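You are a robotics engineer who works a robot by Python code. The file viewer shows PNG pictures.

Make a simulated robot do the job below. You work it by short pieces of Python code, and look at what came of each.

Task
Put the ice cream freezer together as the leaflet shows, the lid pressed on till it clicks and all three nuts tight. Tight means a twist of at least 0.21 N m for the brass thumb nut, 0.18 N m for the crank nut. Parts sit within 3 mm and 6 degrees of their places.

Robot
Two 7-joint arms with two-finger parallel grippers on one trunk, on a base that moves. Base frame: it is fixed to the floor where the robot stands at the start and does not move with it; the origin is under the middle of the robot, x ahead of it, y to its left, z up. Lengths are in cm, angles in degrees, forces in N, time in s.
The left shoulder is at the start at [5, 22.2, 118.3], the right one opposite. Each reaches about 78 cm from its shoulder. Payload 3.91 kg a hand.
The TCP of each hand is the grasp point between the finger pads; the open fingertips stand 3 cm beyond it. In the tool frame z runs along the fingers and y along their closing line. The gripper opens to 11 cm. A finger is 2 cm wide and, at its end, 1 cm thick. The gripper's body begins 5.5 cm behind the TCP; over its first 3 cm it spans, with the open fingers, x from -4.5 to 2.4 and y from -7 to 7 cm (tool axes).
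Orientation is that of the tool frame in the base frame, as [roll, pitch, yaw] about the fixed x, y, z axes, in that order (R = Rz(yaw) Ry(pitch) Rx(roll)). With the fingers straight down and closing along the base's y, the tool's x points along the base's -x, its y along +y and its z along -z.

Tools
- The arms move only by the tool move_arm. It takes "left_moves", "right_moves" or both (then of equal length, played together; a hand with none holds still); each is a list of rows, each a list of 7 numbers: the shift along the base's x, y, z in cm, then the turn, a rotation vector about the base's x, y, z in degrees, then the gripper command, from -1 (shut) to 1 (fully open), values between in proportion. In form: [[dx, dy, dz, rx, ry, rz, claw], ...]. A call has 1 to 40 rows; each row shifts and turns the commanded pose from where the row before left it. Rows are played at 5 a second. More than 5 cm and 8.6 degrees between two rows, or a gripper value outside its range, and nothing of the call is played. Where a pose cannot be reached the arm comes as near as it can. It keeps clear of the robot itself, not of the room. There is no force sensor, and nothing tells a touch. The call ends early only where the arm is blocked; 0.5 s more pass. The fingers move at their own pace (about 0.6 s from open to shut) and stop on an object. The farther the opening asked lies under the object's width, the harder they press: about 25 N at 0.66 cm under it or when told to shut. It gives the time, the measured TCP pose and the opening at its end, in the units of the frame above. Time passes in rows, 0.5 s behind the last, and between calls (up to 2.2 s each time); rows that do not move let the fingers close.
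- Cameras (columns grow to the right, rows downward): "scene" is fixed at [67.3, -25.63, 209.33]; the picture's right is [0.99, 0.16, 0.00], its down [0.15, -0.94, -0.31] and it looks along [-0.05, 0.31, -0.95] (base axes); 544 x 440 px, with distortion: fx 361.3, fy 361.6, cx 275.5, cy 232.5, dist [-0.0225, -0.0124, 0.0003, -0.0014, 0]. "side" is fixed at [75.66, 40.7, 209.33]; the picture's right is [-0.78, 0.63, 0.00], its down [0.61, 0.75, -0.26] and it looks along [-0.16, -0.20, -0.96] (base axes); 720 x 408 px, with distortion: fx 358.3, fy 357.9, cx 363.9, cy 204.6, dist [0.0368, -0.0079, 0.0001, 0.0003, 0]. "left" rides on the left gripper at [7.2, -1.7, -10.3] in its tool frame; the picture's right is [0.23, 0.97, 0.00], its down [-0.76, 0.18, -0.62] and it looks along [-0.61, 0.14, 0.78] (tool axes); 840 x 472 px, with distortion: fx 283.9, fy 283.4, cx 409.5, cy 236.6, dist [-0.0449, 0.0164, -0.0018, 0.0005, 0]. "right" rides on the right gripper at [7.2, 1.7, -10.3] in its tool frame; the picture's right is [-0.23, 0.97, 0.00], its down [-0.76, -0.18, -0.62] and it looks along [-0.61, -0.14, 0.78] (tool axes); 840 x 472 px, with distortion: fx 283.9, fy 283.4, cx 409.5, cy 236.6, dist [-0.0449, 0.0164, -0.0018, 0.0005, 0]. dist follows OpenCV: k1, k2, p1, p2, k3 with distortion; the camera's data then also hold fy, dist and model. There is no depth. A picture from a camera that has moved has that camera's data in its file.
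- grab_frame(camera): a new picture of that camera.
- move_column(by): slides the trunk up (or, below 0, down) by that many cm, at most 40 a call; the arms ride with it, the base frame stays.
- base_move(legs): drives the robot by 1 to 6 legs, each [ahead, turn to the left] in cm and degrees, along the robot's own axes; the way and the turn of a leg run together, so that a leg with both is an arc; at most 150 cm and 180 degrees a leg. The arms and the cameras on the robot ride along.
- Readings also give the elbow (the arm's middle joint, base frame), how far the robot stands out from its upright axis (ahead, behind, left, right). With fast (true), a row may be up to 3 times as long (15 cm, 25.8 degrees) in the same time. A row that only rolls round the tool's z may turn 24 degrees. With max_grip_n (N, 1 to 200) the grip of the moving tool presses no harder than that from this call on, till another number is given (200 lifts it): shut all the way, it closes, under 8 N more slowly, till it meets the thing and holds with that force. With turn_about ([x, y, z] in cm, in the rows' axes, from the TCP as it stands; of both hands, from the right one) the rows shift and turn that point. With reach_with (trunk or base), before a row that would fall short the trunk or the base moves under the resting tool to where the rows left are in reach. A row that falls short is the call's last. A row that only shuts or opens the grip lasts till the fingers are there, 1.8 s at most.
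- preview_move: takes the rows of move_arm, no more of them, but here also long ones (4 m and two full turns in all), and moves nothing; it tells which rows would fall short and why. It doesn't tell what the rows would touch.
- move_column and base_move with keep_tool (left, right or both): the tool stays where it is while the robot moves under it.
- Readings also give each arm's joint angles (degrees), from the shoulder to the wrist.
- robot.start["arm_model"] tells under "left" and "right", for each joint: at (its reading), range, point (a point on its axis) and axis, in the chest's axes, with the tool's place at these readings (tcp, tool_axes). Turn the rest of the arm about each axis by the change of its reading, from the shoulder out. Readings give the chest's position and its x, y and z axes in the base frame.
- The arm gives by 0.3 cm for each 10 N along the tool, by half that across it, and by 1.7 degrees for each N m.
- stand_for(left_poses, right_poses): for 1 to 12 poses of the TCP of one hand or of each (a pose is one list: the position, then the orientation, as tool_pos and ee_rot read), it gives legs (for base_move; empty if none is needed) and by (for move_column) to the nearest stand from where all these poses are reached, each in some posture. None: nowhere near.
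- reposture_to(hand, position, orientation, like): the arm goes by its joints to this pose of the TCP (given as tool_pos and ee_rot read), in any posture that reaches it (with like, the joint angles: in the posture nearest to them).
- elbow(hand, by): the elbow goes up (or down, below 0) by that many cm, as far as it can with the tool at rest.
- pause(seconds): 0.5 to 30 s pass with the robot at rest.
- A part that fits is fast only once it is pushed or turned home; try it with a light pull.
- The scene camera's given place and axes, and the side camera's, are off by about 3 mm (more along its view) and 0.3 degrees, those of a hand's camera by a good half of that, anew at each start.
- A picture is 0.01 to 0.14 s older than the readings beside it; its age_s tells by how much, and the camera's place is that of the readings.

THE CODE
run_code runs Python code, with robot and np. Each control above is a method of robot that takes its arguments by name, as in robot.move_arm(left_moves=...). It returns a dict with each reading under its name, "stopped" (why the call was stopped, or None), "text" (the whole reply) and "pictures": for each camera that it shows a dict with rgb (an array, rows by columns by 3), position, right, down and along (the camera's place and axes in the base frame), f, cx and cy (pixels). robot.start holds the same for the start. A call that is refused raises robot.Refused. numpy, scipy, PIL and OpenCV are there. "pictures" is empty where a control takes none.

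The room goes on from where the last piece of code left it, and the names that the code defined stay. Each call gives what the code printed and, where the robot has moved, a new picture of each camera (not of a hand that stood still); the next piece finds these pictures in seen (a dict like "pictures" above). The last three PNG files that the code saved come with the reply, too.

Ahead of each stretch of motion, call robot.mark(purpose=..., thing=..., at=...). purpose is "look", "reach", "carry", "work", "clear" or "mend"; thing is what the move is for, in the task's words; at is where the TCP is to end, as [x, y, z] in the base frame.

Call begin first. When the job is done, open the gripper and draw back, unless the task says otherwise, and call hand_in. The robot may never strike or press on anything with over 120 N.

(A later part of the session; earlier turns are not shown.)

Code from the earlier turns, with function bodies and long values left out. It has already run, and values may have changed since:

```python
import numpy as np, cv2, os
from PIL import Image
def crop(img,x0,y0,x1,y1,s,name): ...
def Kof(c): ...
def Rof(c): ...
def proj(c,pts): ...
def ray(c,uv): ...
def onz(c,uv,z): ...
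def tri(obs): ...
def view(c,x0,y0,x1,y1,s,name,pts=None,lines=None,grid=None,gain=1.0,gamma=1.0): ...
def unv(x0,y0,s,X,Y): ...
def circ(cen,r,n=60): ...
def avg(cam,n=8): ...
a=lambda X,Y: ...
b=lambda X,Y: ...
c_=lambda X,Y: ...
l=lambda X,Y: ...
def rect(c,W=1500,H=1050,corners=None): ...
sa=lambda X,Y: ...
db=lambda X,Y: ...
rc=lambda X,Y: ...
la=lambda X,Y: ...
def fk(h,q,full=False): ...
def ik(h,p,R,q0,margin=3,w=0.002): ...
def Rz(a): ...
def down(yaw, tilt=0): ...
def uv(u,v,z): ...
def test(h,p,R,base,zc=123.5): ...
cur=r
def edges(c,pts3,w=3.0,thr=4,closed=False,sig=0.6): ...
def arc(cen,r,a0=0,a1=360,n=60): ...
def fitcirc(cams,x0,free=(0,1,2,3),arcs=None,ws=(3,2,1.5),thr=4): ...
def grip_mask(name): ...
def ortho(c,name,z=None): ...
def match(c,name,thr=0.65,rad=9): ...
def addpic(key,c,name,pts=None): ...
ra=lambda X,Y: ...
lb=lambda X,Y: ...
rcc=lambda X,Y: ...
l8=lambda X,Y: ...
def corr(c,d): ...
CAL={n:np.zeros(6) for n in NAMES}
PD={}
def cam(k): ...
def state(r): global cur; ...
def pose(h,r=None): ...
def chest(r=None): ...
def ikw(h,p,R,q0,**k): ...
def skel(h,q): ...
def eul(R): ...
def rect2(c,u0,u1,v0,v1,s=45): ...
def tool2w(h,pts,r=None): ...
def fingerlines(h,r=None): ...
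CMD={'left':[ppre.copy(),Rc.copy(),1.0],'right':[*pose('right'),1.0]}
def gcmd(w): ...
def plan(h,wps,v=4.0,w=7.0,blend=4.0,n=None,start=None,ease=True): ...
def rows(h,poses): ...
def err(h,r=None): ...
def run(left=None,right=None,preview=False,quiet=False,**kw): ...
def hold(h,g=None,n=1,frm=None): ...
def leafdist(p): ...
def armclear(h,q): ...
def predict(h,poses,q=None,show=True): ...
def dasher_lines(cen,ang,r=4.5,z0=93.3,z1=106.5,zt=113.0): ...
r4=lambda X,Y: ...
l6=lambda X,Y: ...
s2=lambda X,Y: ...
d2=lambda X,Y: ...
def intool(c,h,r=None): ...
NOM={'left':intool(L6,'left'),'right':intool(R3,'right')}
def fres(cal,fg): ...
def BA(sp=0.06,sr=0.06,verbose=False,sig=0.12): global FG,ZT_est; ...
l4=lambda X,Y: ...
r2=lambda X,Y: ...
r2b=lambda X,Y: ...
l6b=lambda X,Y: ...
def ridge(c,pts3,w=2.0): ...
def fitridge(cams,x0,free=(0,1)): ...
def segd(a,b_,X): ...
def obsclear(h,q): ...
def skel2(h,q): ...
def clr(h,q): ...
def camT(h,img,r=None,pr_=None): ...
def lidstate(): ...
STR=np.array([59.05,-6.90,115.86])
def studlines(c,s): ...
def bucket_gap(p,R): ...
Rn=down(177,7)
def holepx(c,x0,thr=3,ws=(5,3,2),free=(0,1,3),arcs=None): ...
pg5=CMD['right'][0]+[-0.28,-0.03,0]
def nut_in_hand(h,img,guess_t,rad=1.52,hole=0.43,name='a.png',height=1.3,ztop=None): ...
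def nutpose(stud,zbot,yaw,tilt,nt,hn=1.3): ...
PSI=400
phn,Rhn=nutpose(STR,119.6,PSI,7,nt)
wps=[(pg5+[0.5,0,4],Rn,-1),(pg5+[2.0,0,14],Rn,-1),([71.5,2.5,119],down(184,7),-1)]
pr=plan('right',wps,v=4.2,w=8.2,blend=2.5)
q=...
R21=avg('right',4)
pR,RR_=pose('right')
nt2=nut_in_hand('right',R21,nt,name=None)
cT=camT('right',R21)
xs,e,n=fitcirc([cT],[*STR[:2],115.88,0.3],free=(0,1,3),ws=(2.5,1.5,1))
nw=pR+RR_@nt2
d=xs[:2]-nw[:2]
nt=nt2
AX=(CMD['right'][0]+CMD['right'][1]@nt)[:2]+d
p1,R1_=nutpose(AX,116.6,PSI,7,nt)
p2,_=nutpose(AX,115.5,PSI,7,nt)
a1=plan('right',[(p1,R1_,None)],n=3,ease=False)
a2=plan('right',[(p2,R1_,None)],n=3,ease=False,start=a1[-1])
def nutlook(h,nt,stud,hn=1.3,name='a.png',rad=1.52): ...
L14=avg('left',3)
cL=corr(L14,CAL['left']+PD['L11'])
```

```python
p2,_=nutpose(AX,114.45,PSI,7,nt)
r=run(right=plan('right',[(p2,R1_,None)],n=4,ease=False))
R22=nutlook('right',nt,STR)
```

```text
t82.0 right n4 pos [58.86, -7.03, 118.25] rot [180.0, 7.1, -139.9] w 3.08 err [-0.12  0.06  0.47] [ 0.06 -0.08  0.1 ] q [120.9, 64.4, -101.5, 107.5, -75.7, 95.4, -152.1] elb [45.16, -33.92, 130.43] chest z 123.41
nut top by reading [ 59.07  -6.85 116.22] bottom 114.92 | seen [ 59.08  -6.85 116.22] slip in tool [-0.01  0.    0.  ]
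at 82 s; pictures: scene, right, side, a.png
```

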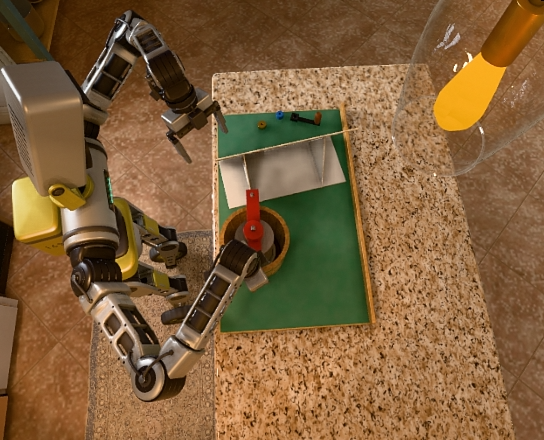

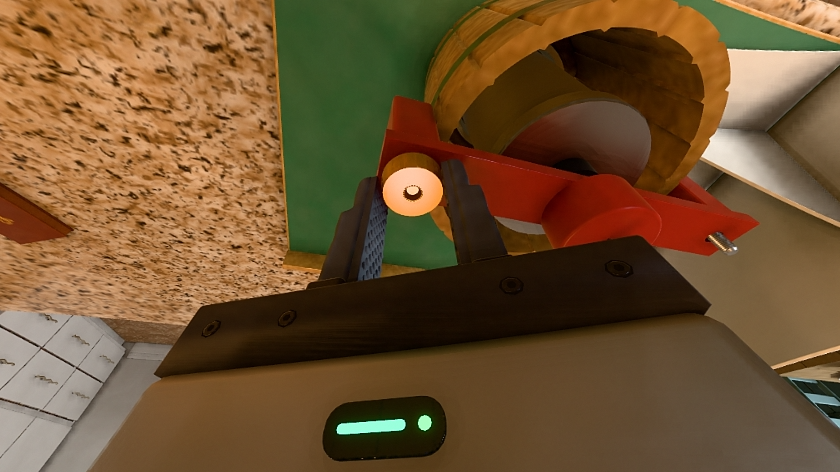

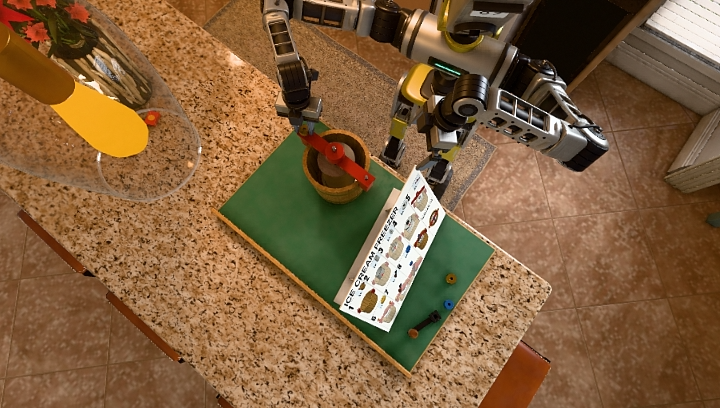

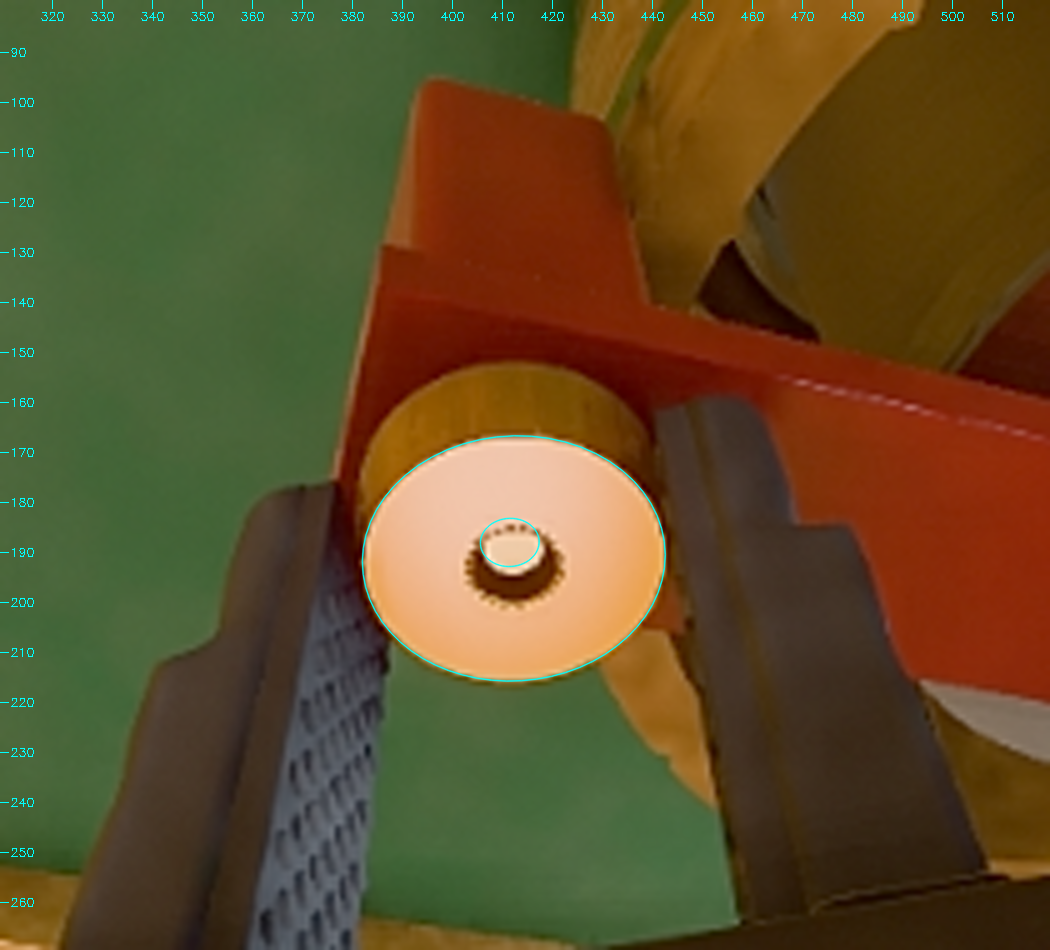

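```python
def screw(h,AX,z0,z1,y0,y1,tilt,nt,step=7.5,hn=1.3,ease=True):
    n=max(1,int(np.ceil(abs(y1-y0)/step))+(1 if ease and abs(y1-y0)>3*step else 0));sp=np.ones(n)
    if ease and abs(y1-y0)>3*step: sp[0]=sp[-1]=0.5
    s=np.cumsum(sp)/sp.sum()
    return [(*nutpose(AX,z0+(z1-z0)*x,y0+(y1-y0)*x,tilt,nt,hn),-1) for x in s]
AX=np.array([59.13,-6.90])
robot.mark(purpose='work',thing='brass thumb nut',at=[*STR[:2],117.6])
r=run(right=screw('right',AX,114.6,114.5,400,280,7,nt))
R23=nutlook('right',nt,STR)
```

```text
t85.8 right n17 pos [58.91, -6.73, 118.16] rot [179.9, 7.0, 100.1] w 3.07 err [-0.17 -0.1   0.33] [ 0.02 -0.1   0.11] q [126.9, 54.6, -112.2, 101.4, -72.1, 100.5, -32.1] elb [46.44, -30.59, 133.81] chest z 123.3
nut top by reading [ 58.96  -7.   116.13] bottom 114.83 | seen [ 58.97  -7.06 116.13] slip in tool [-0.06 -0.    0.01]
at 86 s; pictures: scene, right, side, a.png
```

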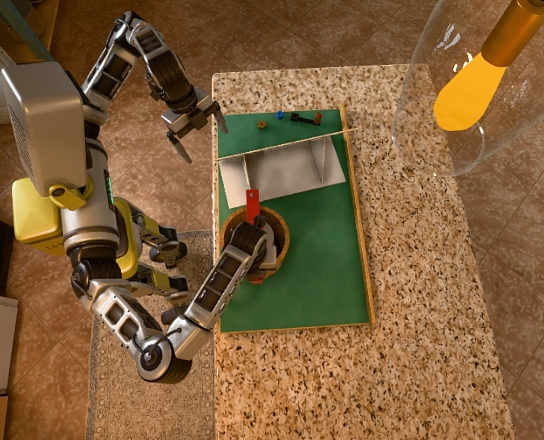

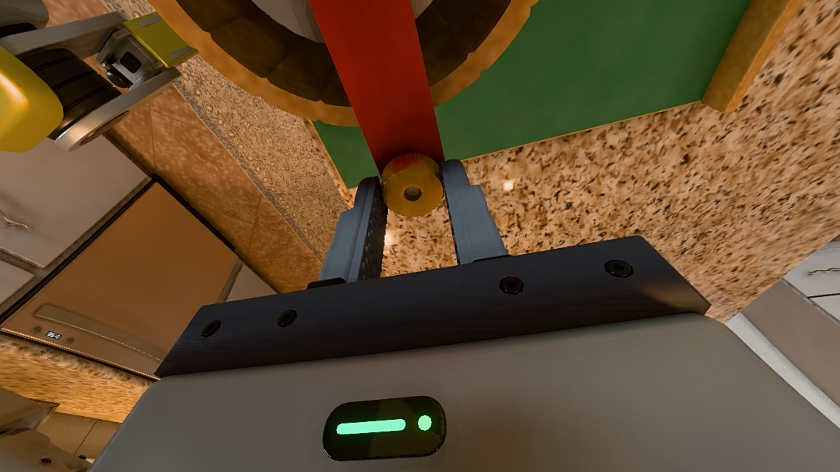

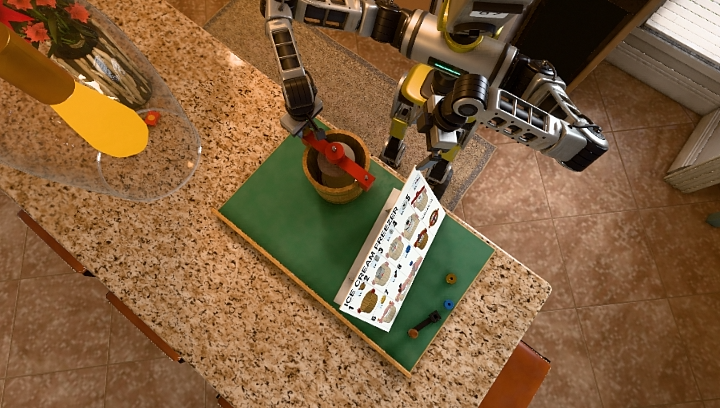

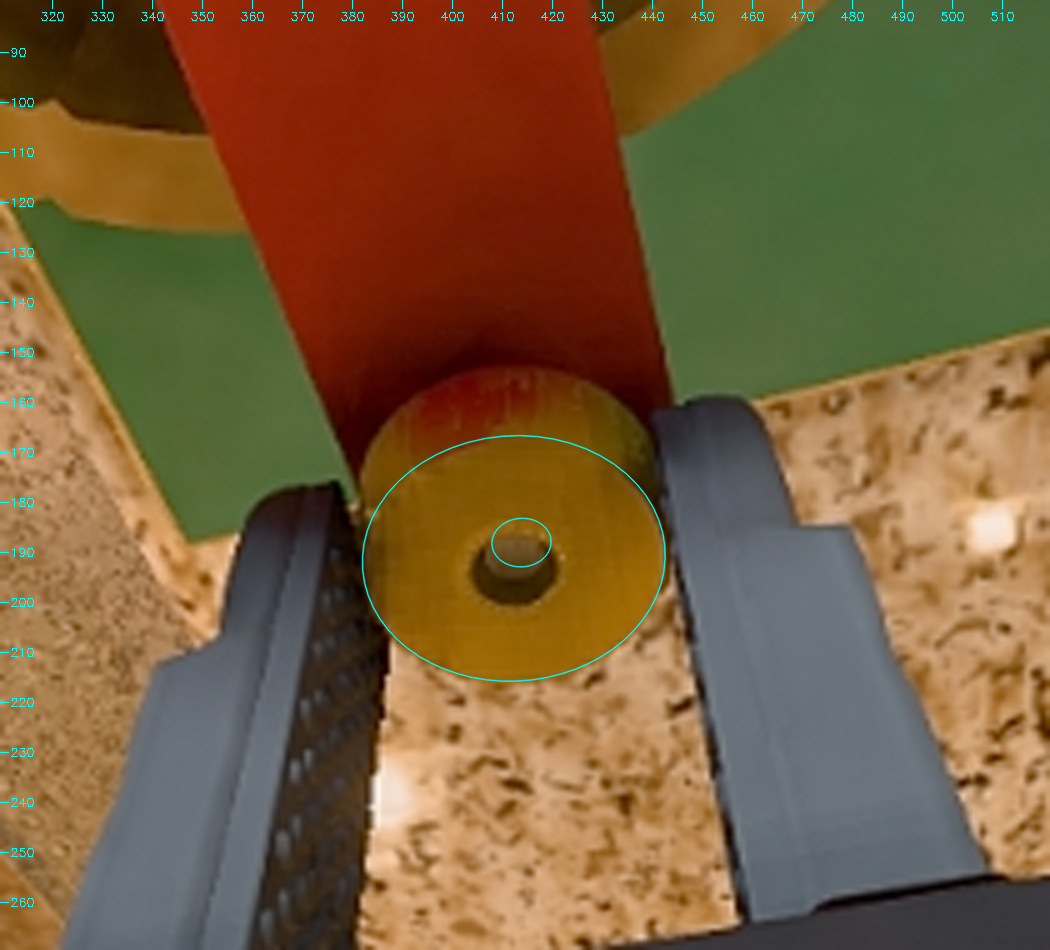

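```python
AX=np.array([59.08,-6.93])
r=run(right=screw('right',AX,114.55,114.4,280,88,7,nt,step=8.2))
R24=nutlook('right',nt,STR)
L14=avg('left',3);cL=corr(L14,CAL['left']+PD['L11']);view(cL,265,195,345,275,10,'b.png',lines=[proj(cL,arc(STR,0.3))],grid=10)
```

```text
t91.1 right n25 pos [59.01, -7.17, 117.95] rot [-179.8, 7.2, -91.8] w 3.04 err [-0.06  0.04  0.22] [ 0.19 -0.2   0.18] q [137.3, 61.2, -124.3, 103.8, -64.6, 87.0, 153.4] elb [43.49, -34.06, 134.22] chest z 123.45
nut top by reading [ 59.03  -6.89 115.92] bottom 114.62 | seen [ 59.05  -6.76 115.92] slip in tool [-0.13 -0.02  0.02]
at 91 s; pictures: scene, right, side, a.png, b.png
```

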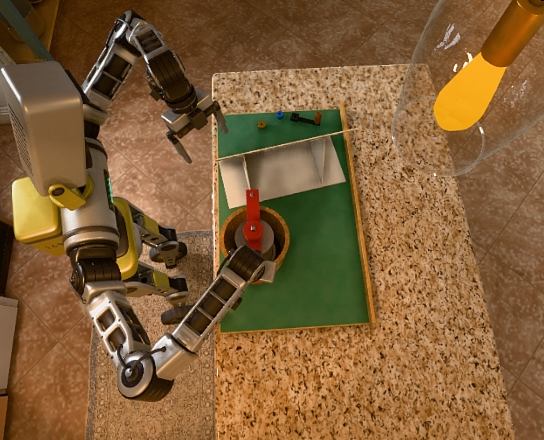

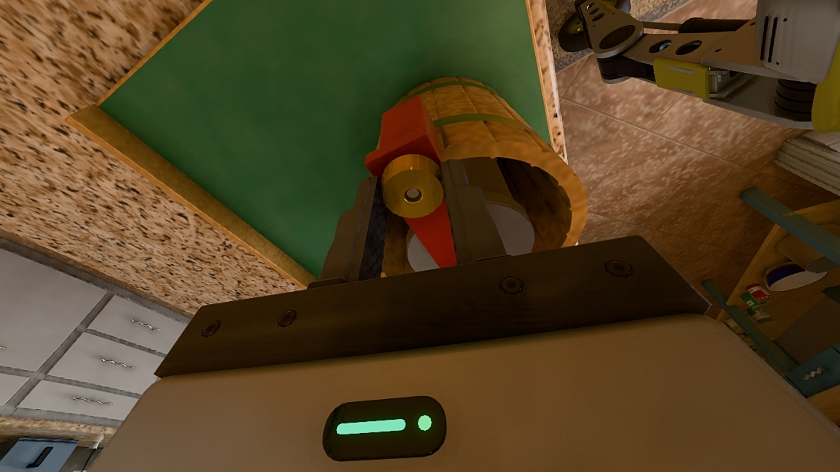

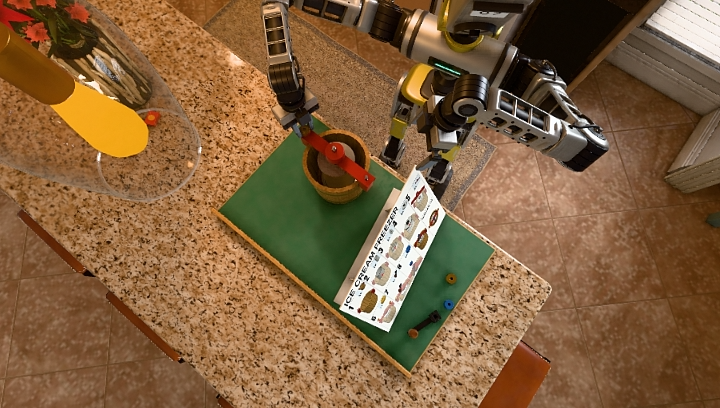

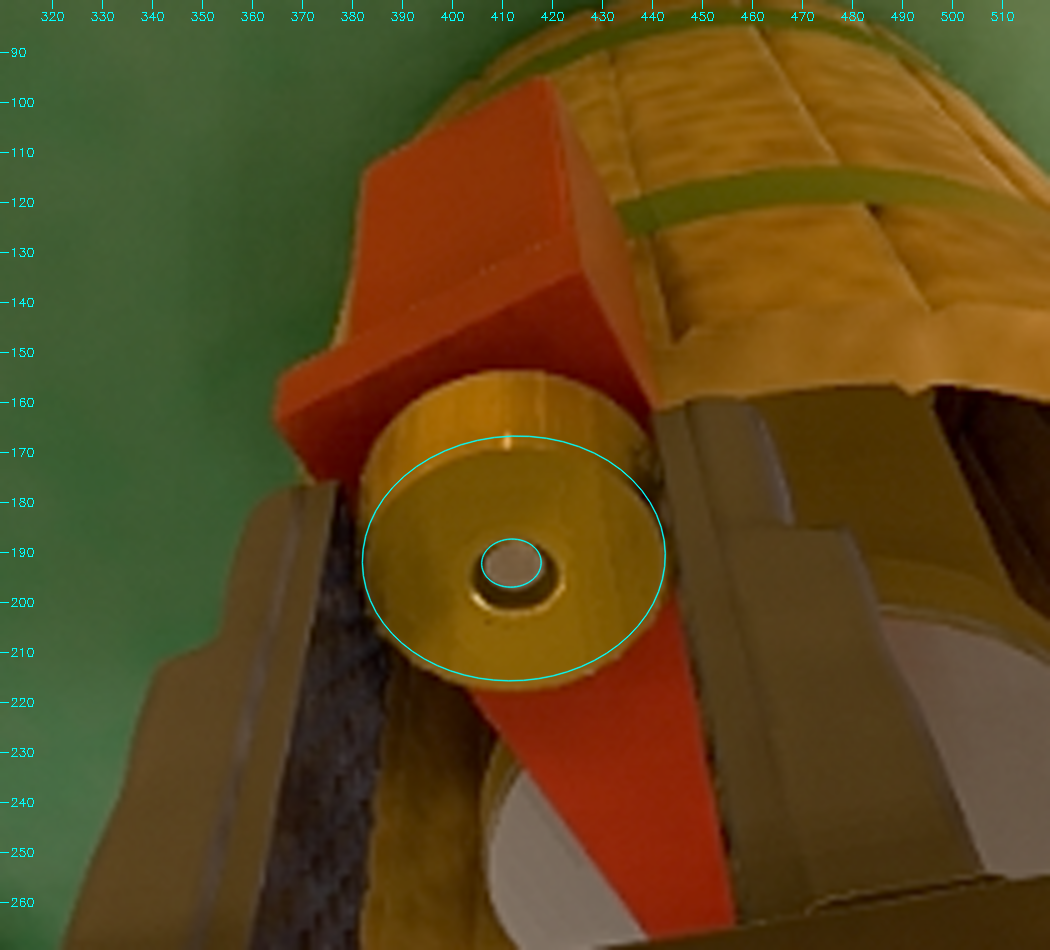

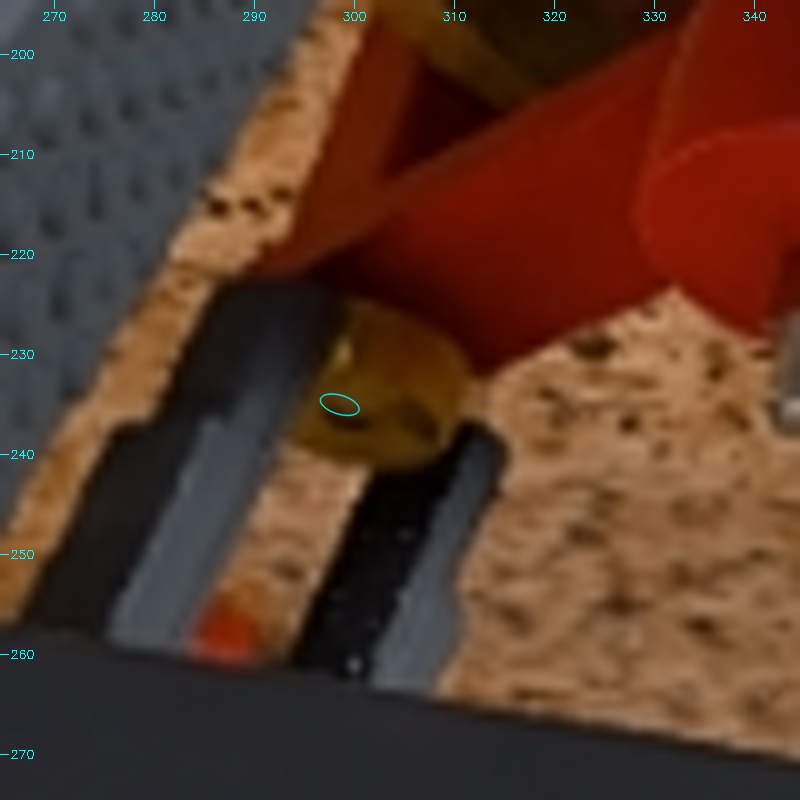

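```python
Image.fromarray(np.hstack([view(im,396,176,430,210,14,None,grid=5,gamma=0.8) for im in(R22,R23,R24)])).save('a.png')
t=corr(NOM['right'],CAL['right'])
Rt=down(0,7);c0=camT('right',R24,pr_=(np.zeros(3),Rt));w=Rt@nt
print(proj(c0,[w,w-[0,0,0.3],w+[0,0,0.3]]))
```

```text
[[412.3  193.02]
 [412.11 189.47]
 [412.5  196.68]]
at 91 s; pictures: a.png
```

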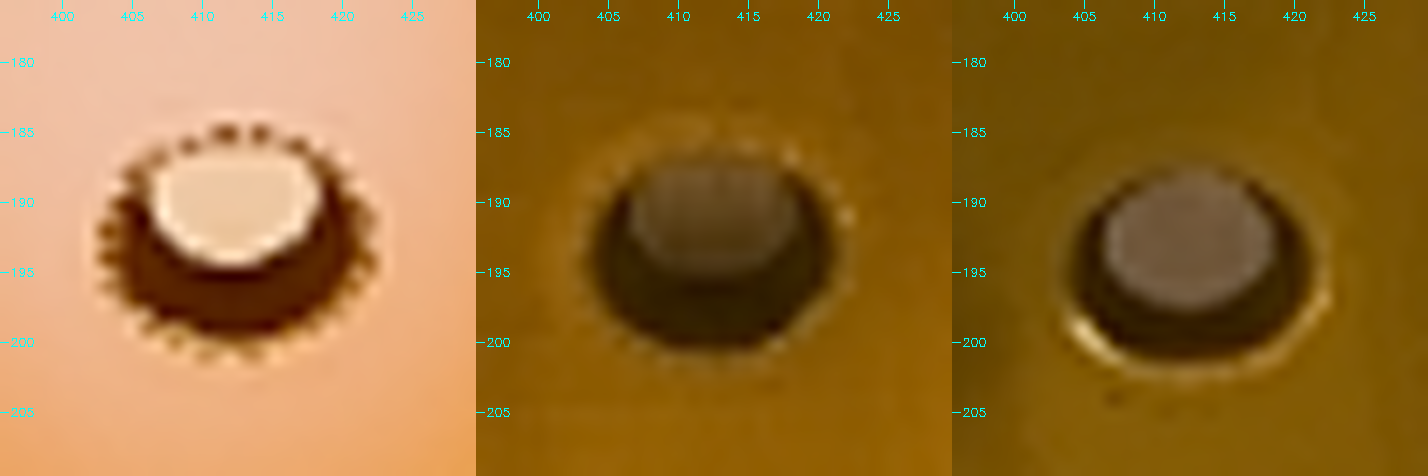

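```python
def rollrows(p,y0,y1,g,step=22):
    n=int(np.ceil(abs(y1-y0)/step))+1;sp=np.ones(n);sp[0]=sp[-1]=0.5;s=np.cumsum(sp)/sp.sum()
    return [(np.array(p,float),down(y0+(y1-y0)*x,0),g) for x in s]
AX=np.array([59.07,-6.91]);GO=gcmd(4.6)
p0,R0c,_=CMD['right'];pv=np.r_[AX,118.0]
ps=[(p0+[0,0,0.2],R0c,-1),(p0+[0,0,0.2],R0c,GO),((p0+pv)/2+[0,0,0.1],down(92,3.5),GO),(pv,down(98,0),GO)]+rollrows(pv,98,405,GO)
run(right=ps,preview=True)
r=run(right=ps)
R25=avg('right',3);cT=camT('right',R25);pR,RR_=pose('right')
x,e,n=fitcirc([cT],[*STR[:2],116.1,1.52],free=(0,1),ws=(5,3,1.5));print(x,e,n,'in tool',RR_.T@(x[:3]-pR))
xs,e,n=fitcirc([cT],[x[0],x[1],115.88,0.3],free=(0,1),ws=(2,1.5,1),arcs=[(-20,110)]);print('stud',xs,'in tool',RR_.T@(xs[:3]-pR))
view(cT,340,110,490,260,6,'a.png',lines=[proj(cT,arc(x[:3],1.52)),proj(cT,arc(xs[:3],0.3))],grid=10,gamma=0.75)
```

```text
preview 19 rows: every row is in reach
t95.7 right n19 pos [58.93, -6.85, 117.86] rot [179.8, 0.1, -134.7] w 4.66 err [-0.14  0.06 -0.14] [0.21 0.07 0.3 ] q [116.4, 60.3, -97.8, 101.9, -73.8, 102.0, -157.8] elb [46.4, -32.26, 130.2] chest z 123.1
[ 58.98  -6.88 116.1    1.52] 0.3529702790458821 58 in tool [-0.01 -0.06  1.76]
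stud [ 58.99  -6.88 115.88   0.3 ] in tool [-0.02 -0.07  1.98]
at 96 s; pictures: scene, right, side, a.png
```

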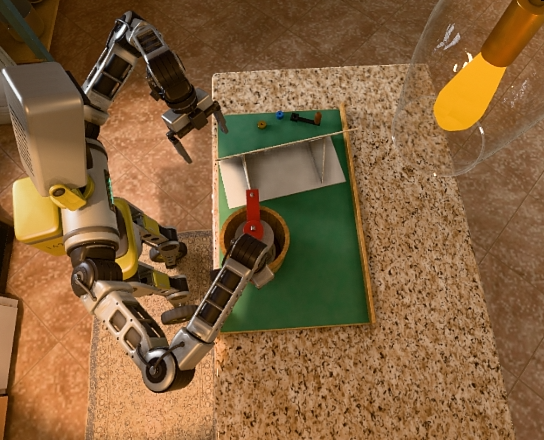

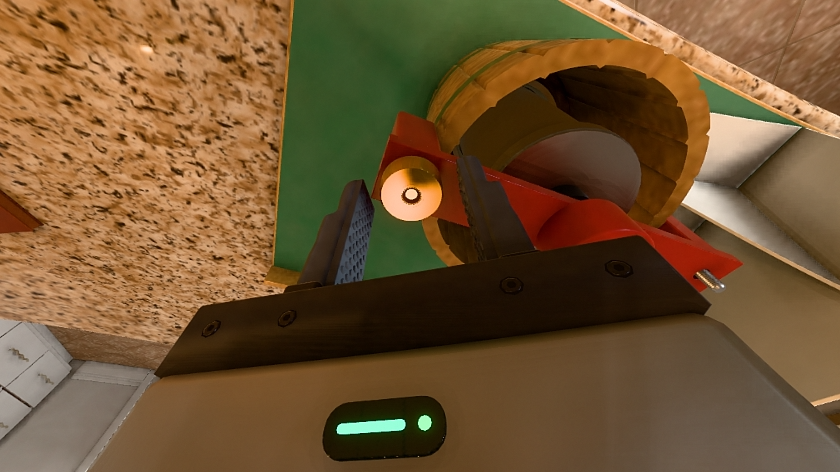

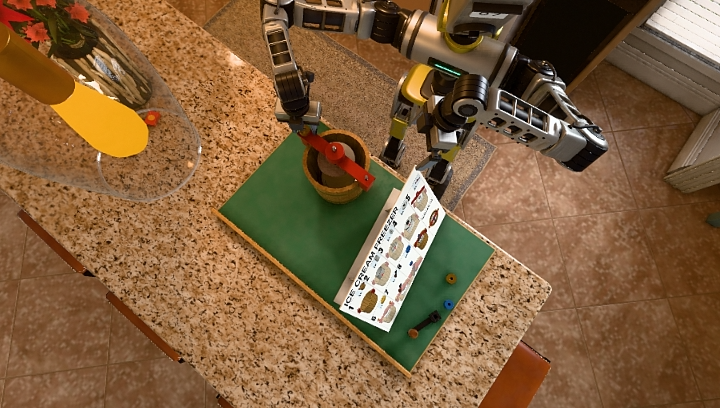

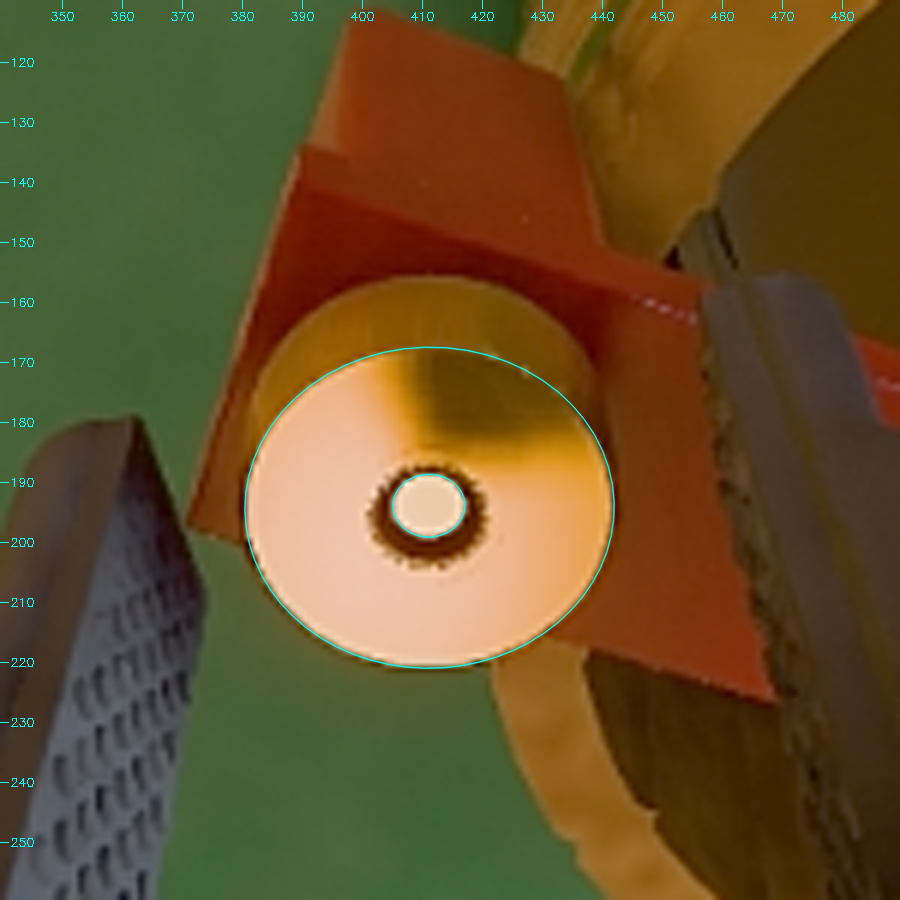

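```python
def turn(h,AX,z0,z1,y0,y1,step=12):
    n=max(1,int(np.ceil(abs(y1-y0)/step)));ez=n>3
    if ez: n+=1
    sp=np.ones(n)
    if ez: sp[0]=sp[-1]=0.5
    s=np.cumsum(sp)/sp.sum()
    return [(np.r_[AX,z0+(z1-z0)*x],down(y0+(y1-y0)*x,0),-1) for x in s]
def look(h,ztop,name='a.png',stud=None,zs=115.88,rad=1.5):
    im=avg(h,3);cT=camT(h,im);p,R=pose(h)
    x,e,n=fitcirc([cT],[p[0],p[1],ztop,rad],free=(0,1),ws=(6,3,1.5))
    print('nut',x[:3],'in tool',R.T@(x[:3]-p))
    Image.fromarray(np.hstack([view(cT,340,110,490,260,4.5,None,lines=[proj(cT,arc(x[:3],rad))],grid=10,gamma=0.75),view(cT,390,172,435,217,15,None,grid=5,gamma=0.75)])).save(name)
    return im
AX=np.array([59.10,-6.94]);pv=np.r_[AX,118.05]
r=run(right=[(pv,down(405,0),GO),(pv,down(405,0),-1)]+turn('right',AX,118.0,117.8,405,245))
R26=look('right',115.97)
```

```text
t99.6 right n17 pos [59.03, -6.9, 117.72] rot [179.9, 0.1, 64.7] w 3.1 err [-0.07  0.04 -0.08] [-0.13 -0.05 -0.3 ] q [124.6, 59.2, -108.6, 102.1, -70.9, 97.8, 1.5] elb [45.95, -32.23, 132.33] chest z 123.28
nut [ 59.04  -6.91 115.97] in tool [0.   0.01 1.75]
at 100 s; pictures: scene, right, side, a.png
```

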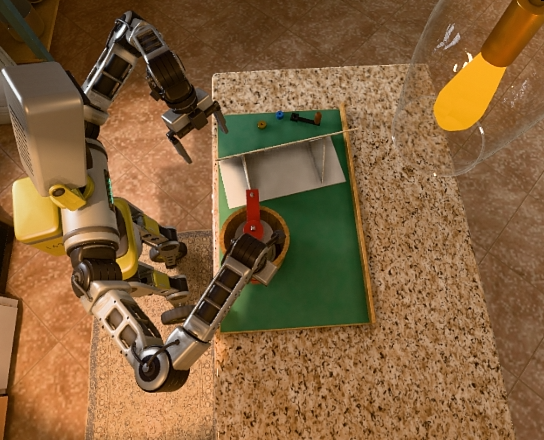

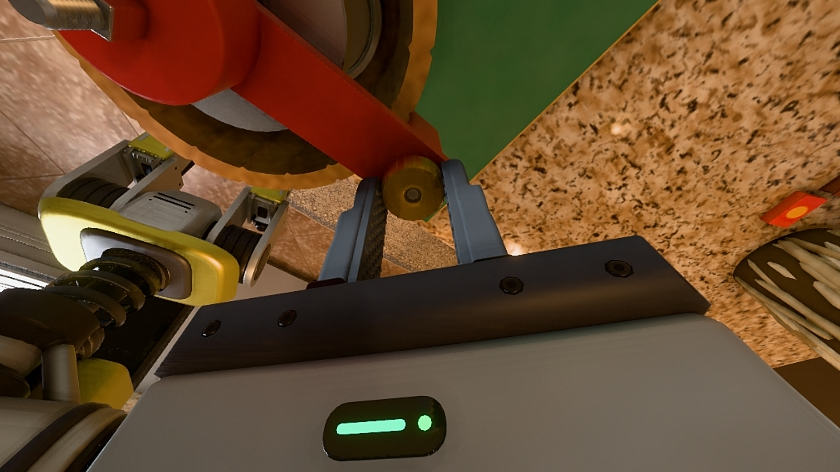

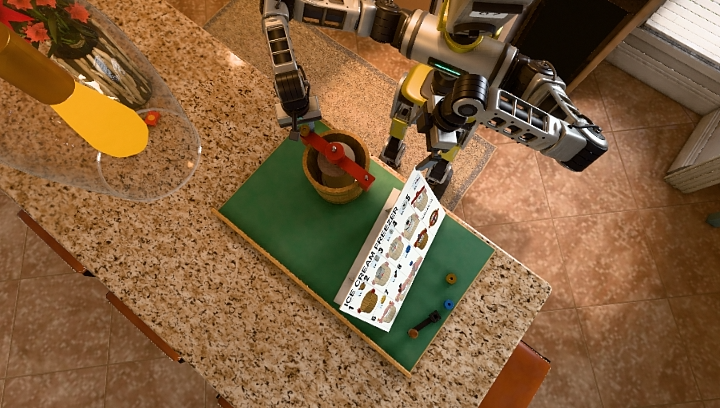

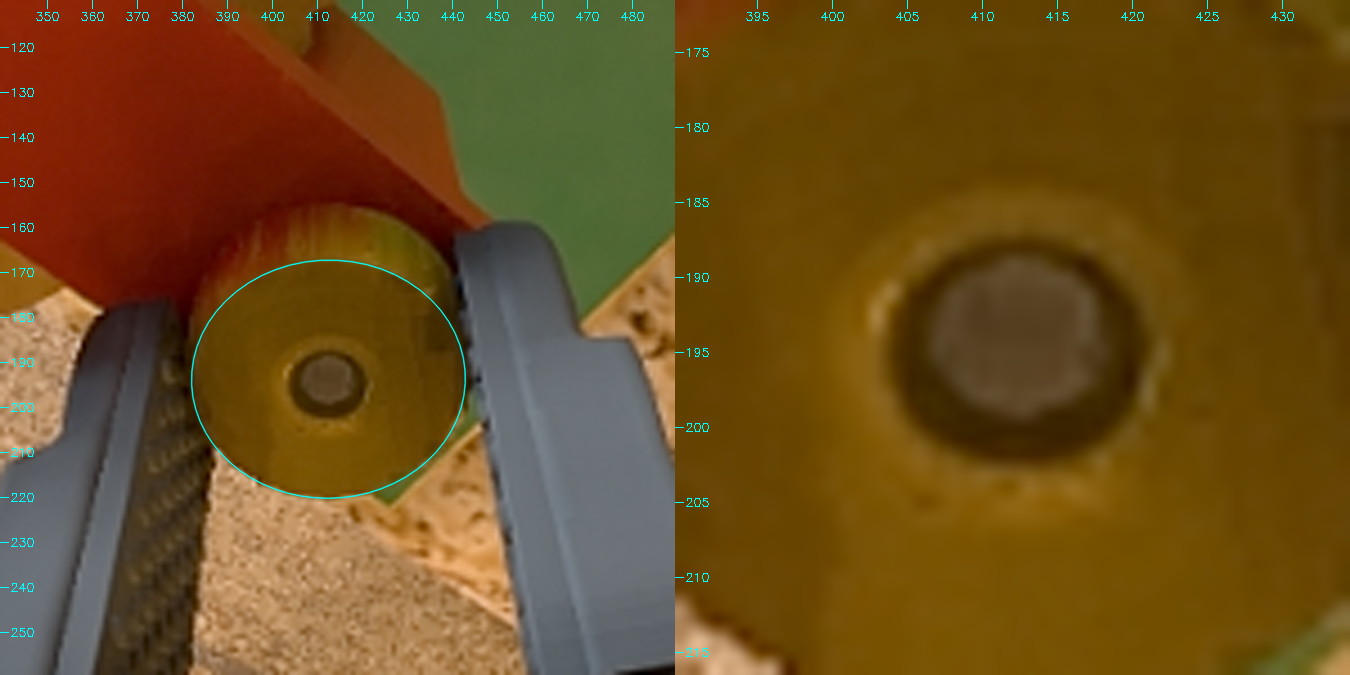

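```python
r=run(right=turn('right',AX,117.8,117.68,245,85))
R27=look('right',115.9)
```

```text
t102.9 right n15 pos [58.98, -6.87, 117.73] rot [-180.0, 0.0, -95.2] w 3.1 err [-0.12  0.07  0.05] [-0.  -0.  -0.2] q [135.2, 56.5, -123.0, 102.0, -65.9, 91.7, 158.8] elb [44.59, -31.83, 135.1] chest z 123.13
nut [ 58.98  -6.83 115.9 ] in tool [-0.04 -0.    1.83]
at 103 s; pictures: scene, right, side, a.png
```

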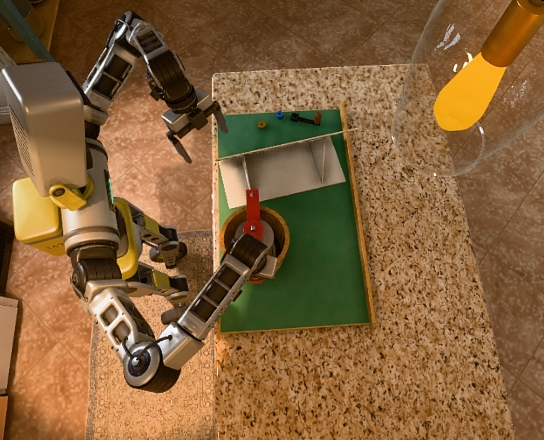

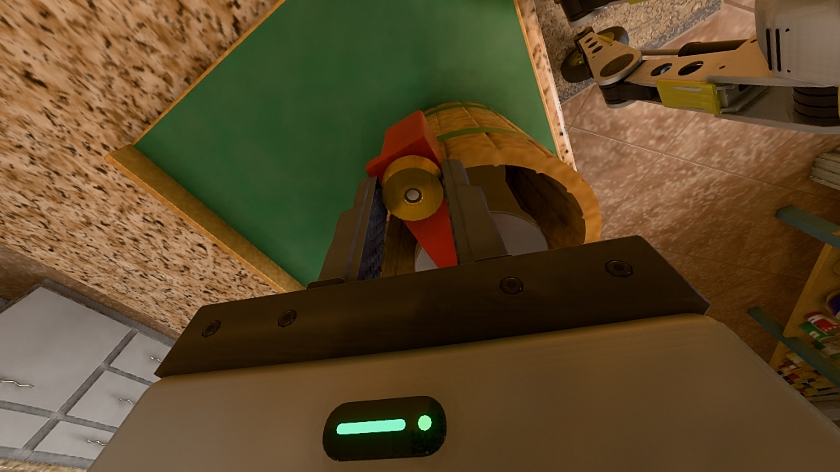

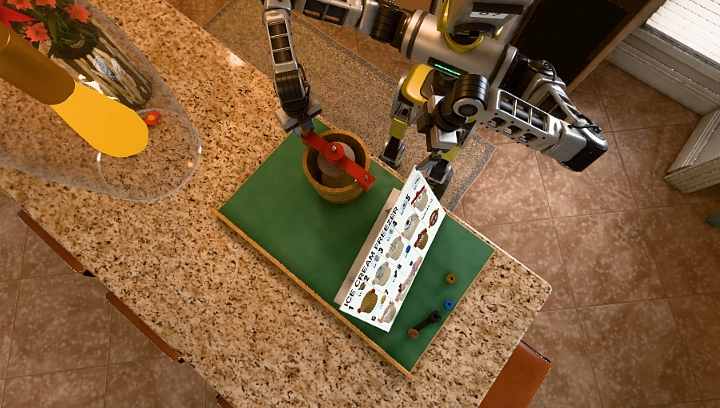

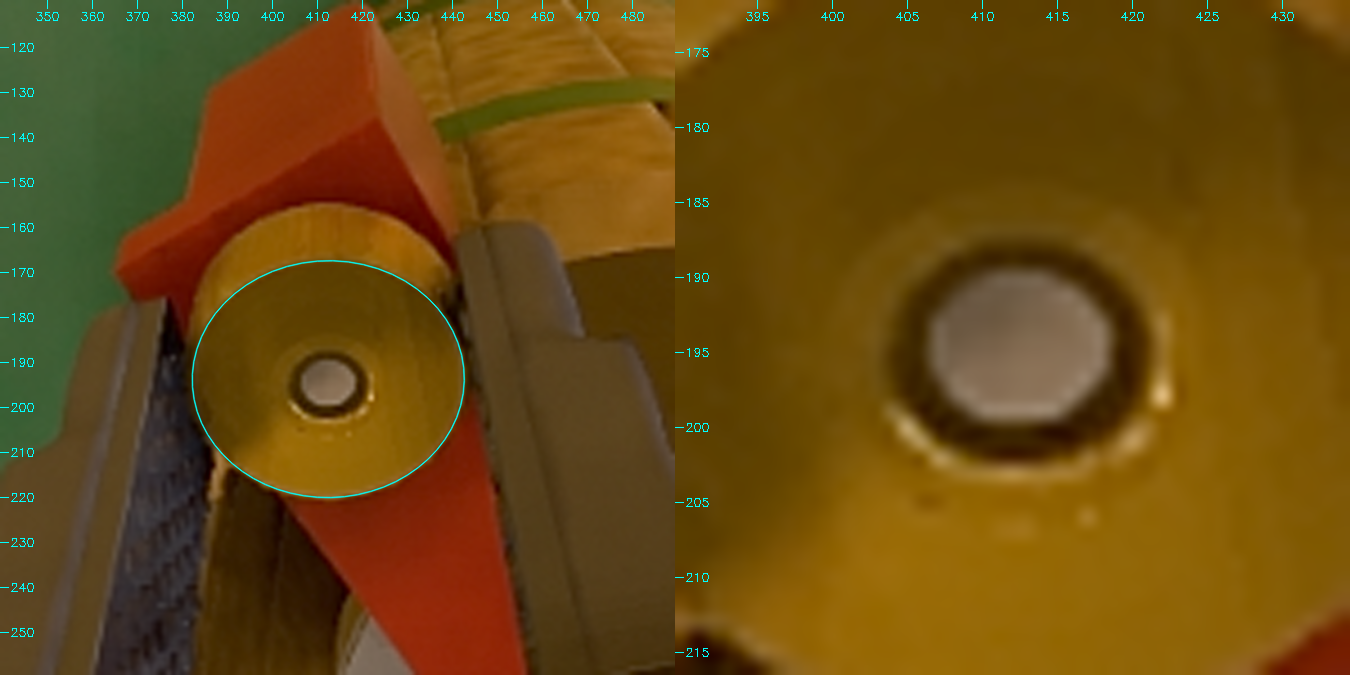

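```python
def stroke(h,AX,z0,z1,yfrom,yhi,ylo,grip=14,step=16):
    pv=np.r_[AX,z0]
    ps=[(CMD[h][0],CMD[h][1],GO)]+rollrows(pv,yfrom,yhi,GO)+[(pv,down(yhi,0),GO),(pv,down(yhi,0),-1)]
    run(**{h:ps},max_grip_n=grip)
    return run(**{h:turn(h,AX,z0-0.03,z1,yhi,ylo,step)},max_grip_n=grip)
r=stroke('right',AX,117.85,117.62,85,405,85)
R28=look('right',115.77)
```

```text
t108.0 right n19 pos [59.0, -6.86, 117.71] rot [180.0, 0.1, -134.8] w 3.15 err [-0.1   0.08 -0.14] [ 0.07 -0.07  0.2 ] q [116.0, 60.4, -97.5, 102.1, -74.2, 101.9, -157.6] elb [46.57, -32.36, 130.1] chest z 123.15
t112.6 right n21 pos [59.0, -6.92, 117.59] rot [180.0, 0.1, -95.0] w 3.15 err [-0.1   0.02 -0.03] [ 0.1  -0.01 -0.  ] q [135.0, 56.8, -123.0, 102.3, -66.2, 91.3, 158.8] elb [44.6, -31.83, 135.03] chest z 123.41
nut [ 59.    -6.88 115.77] in tool [-0.03  0.    1.82]
at 113 s; pictures: scene, side, a.png
```

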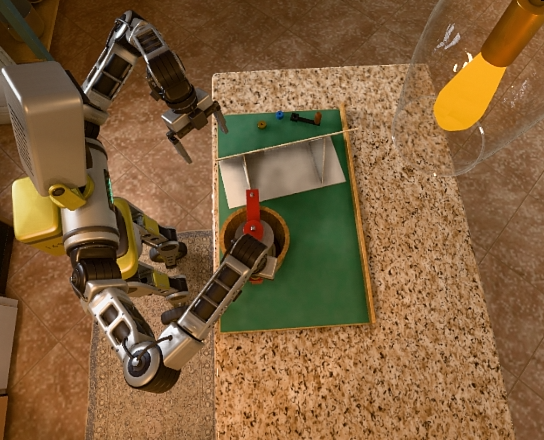

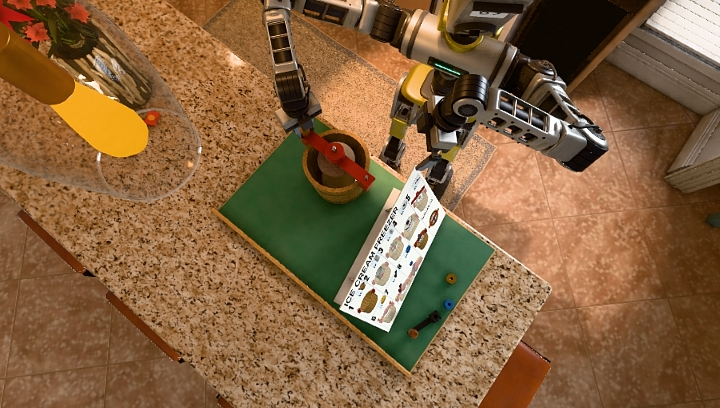

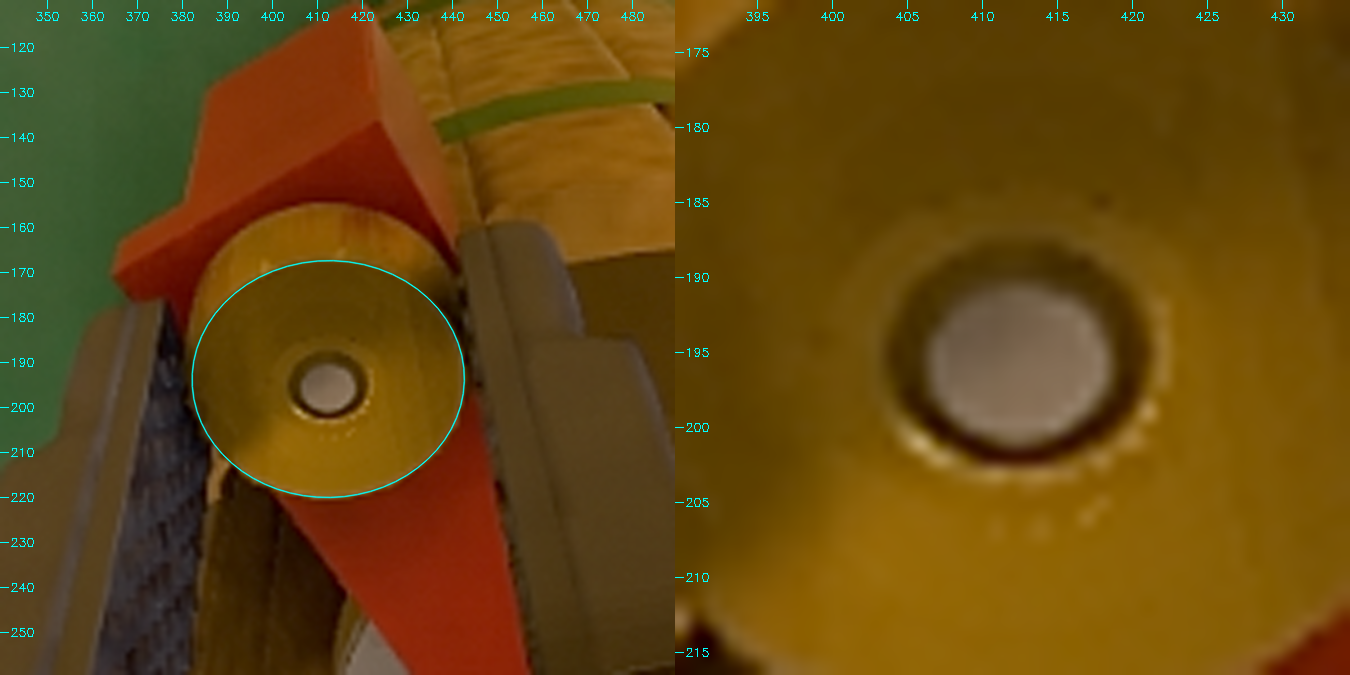

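```python
r=stroke('right',AX,117.72,117.52,85,405,85)
R29=look('right',115.67)
```

```text
t117.6 right n19 pos [58.98, -6.97, 117.59] rot [179.8, 0.0, -134.9] w 3.17 err [-0.12 -0.03 -0.13] [0.14 0.14 0.1 ] q [116.3, 60.5, -98.3, 102.3, -74.0, 101.5, -157.7] elb [46.32, -32.15, 130.16] chest z 123.37
t122.3 right n21 pos [59.09, -6.88, 117.45] rot [-180.0, -0.1, -95.2] w 3.14 err [-0.01  0.06 -0.07] [-0.1   0.01 -0.2 ] q [135.6, 56.3, -123.9, 102.2, -65.9, 91.2, 158.9] elb [44.44, -32.08, 135.33] chest z 123.17
nut [ 59.09  -6.82 115.67] in tool [-0.06  0.01  1.78]
at 122 s; pictures: scene, side, a.png
```

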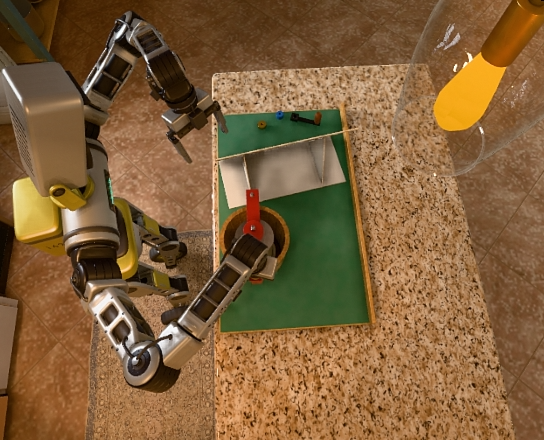

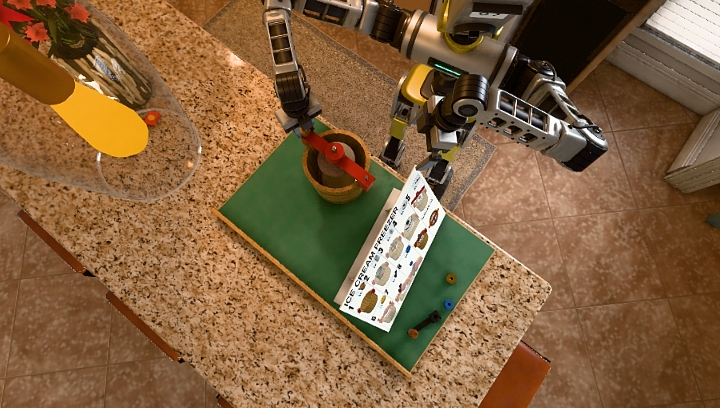

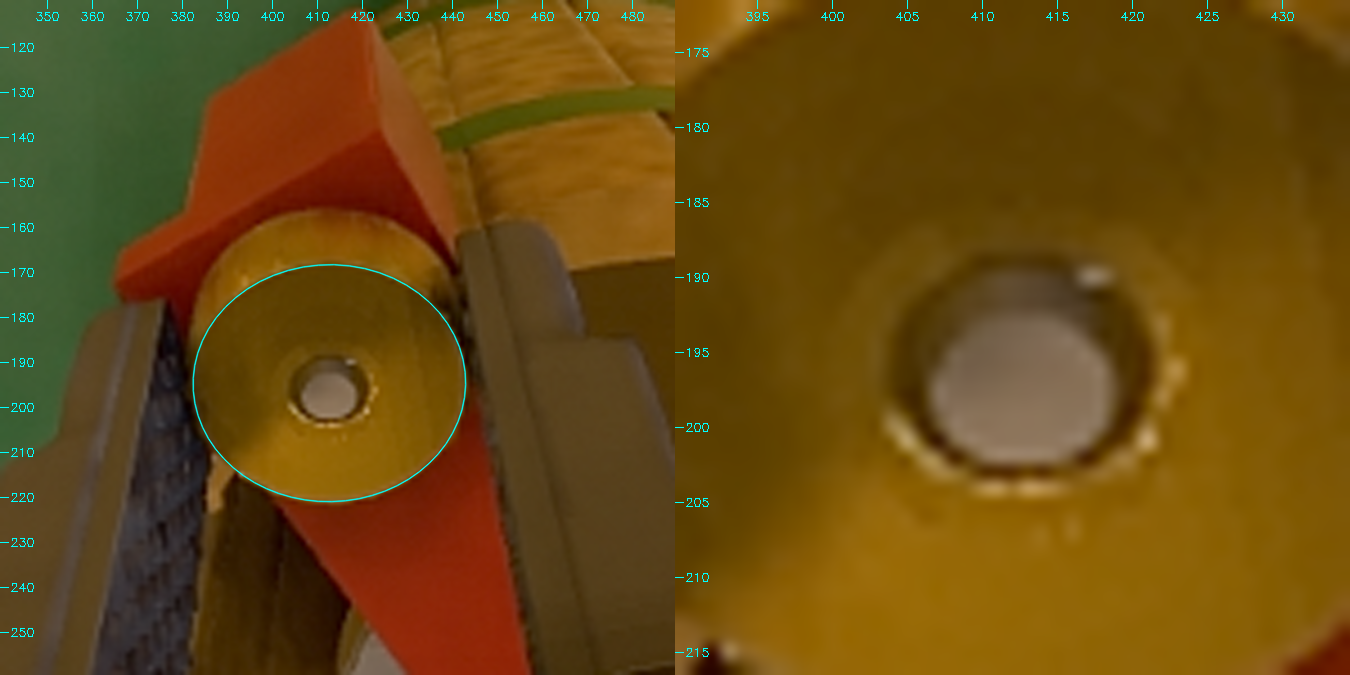

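```python
r=stroke('right',AX,117.68,117.58,85,405,245)
R30=look('right',115.64,'a.png')
if err('right')[1][2]<0.2:
    r=run(right=turn('right',AX,117.58,117.52,245,85,16))
    R31=look('right',115.6,'b.png')
```

```text
t127.5 right n19 pos [59.03, -6.99, 117.67] rot [-180.0, 0.0, -135.2] w 3.14 err [-0.07 -0.05 -0.01] [-0.  -0.  -0.2] q [116.8, 60.4, -98.9, 102.3, -73.9, 101.3, -157.4] elb [46.31, -32.14, 130.46] chest z 123.2
t130.1 right n11 pos [58.98, -6.8, 117.6] rot [179.9, -0.1, 64.9] w 3.14 err [-0.12  0.14  0.02] [ 0.05 -0.13 -0.1 ] q [124.7, 59.3, -109.3, 102.3, -71.0, 97.1, 1.3] elb [46.0, -31.96, 132.36] chest z 123.28
nut [ 58.92  -6.9  115.64] in tool [-0.12 -0.01  1.96]
t132.7 right n11 pos [58.99, -6.79, 117.52] rot [-179.9, 0.1, -95.2] w 3.11 err [-0.11  0.15  0.  ] [ 0.09 -0.11 -0.2 ] q [133.6, 57.2, -121.6, 102.7, -67.1, 91.6, 159.4] elb [45.14, -32.09, 134.75] chest z 123.44
nut [ 58.99  -6.73 115.6 ] in tool [-0.05  0.01  1.92]
at 133 s; pictures: scene, side, a.png, b.png
```

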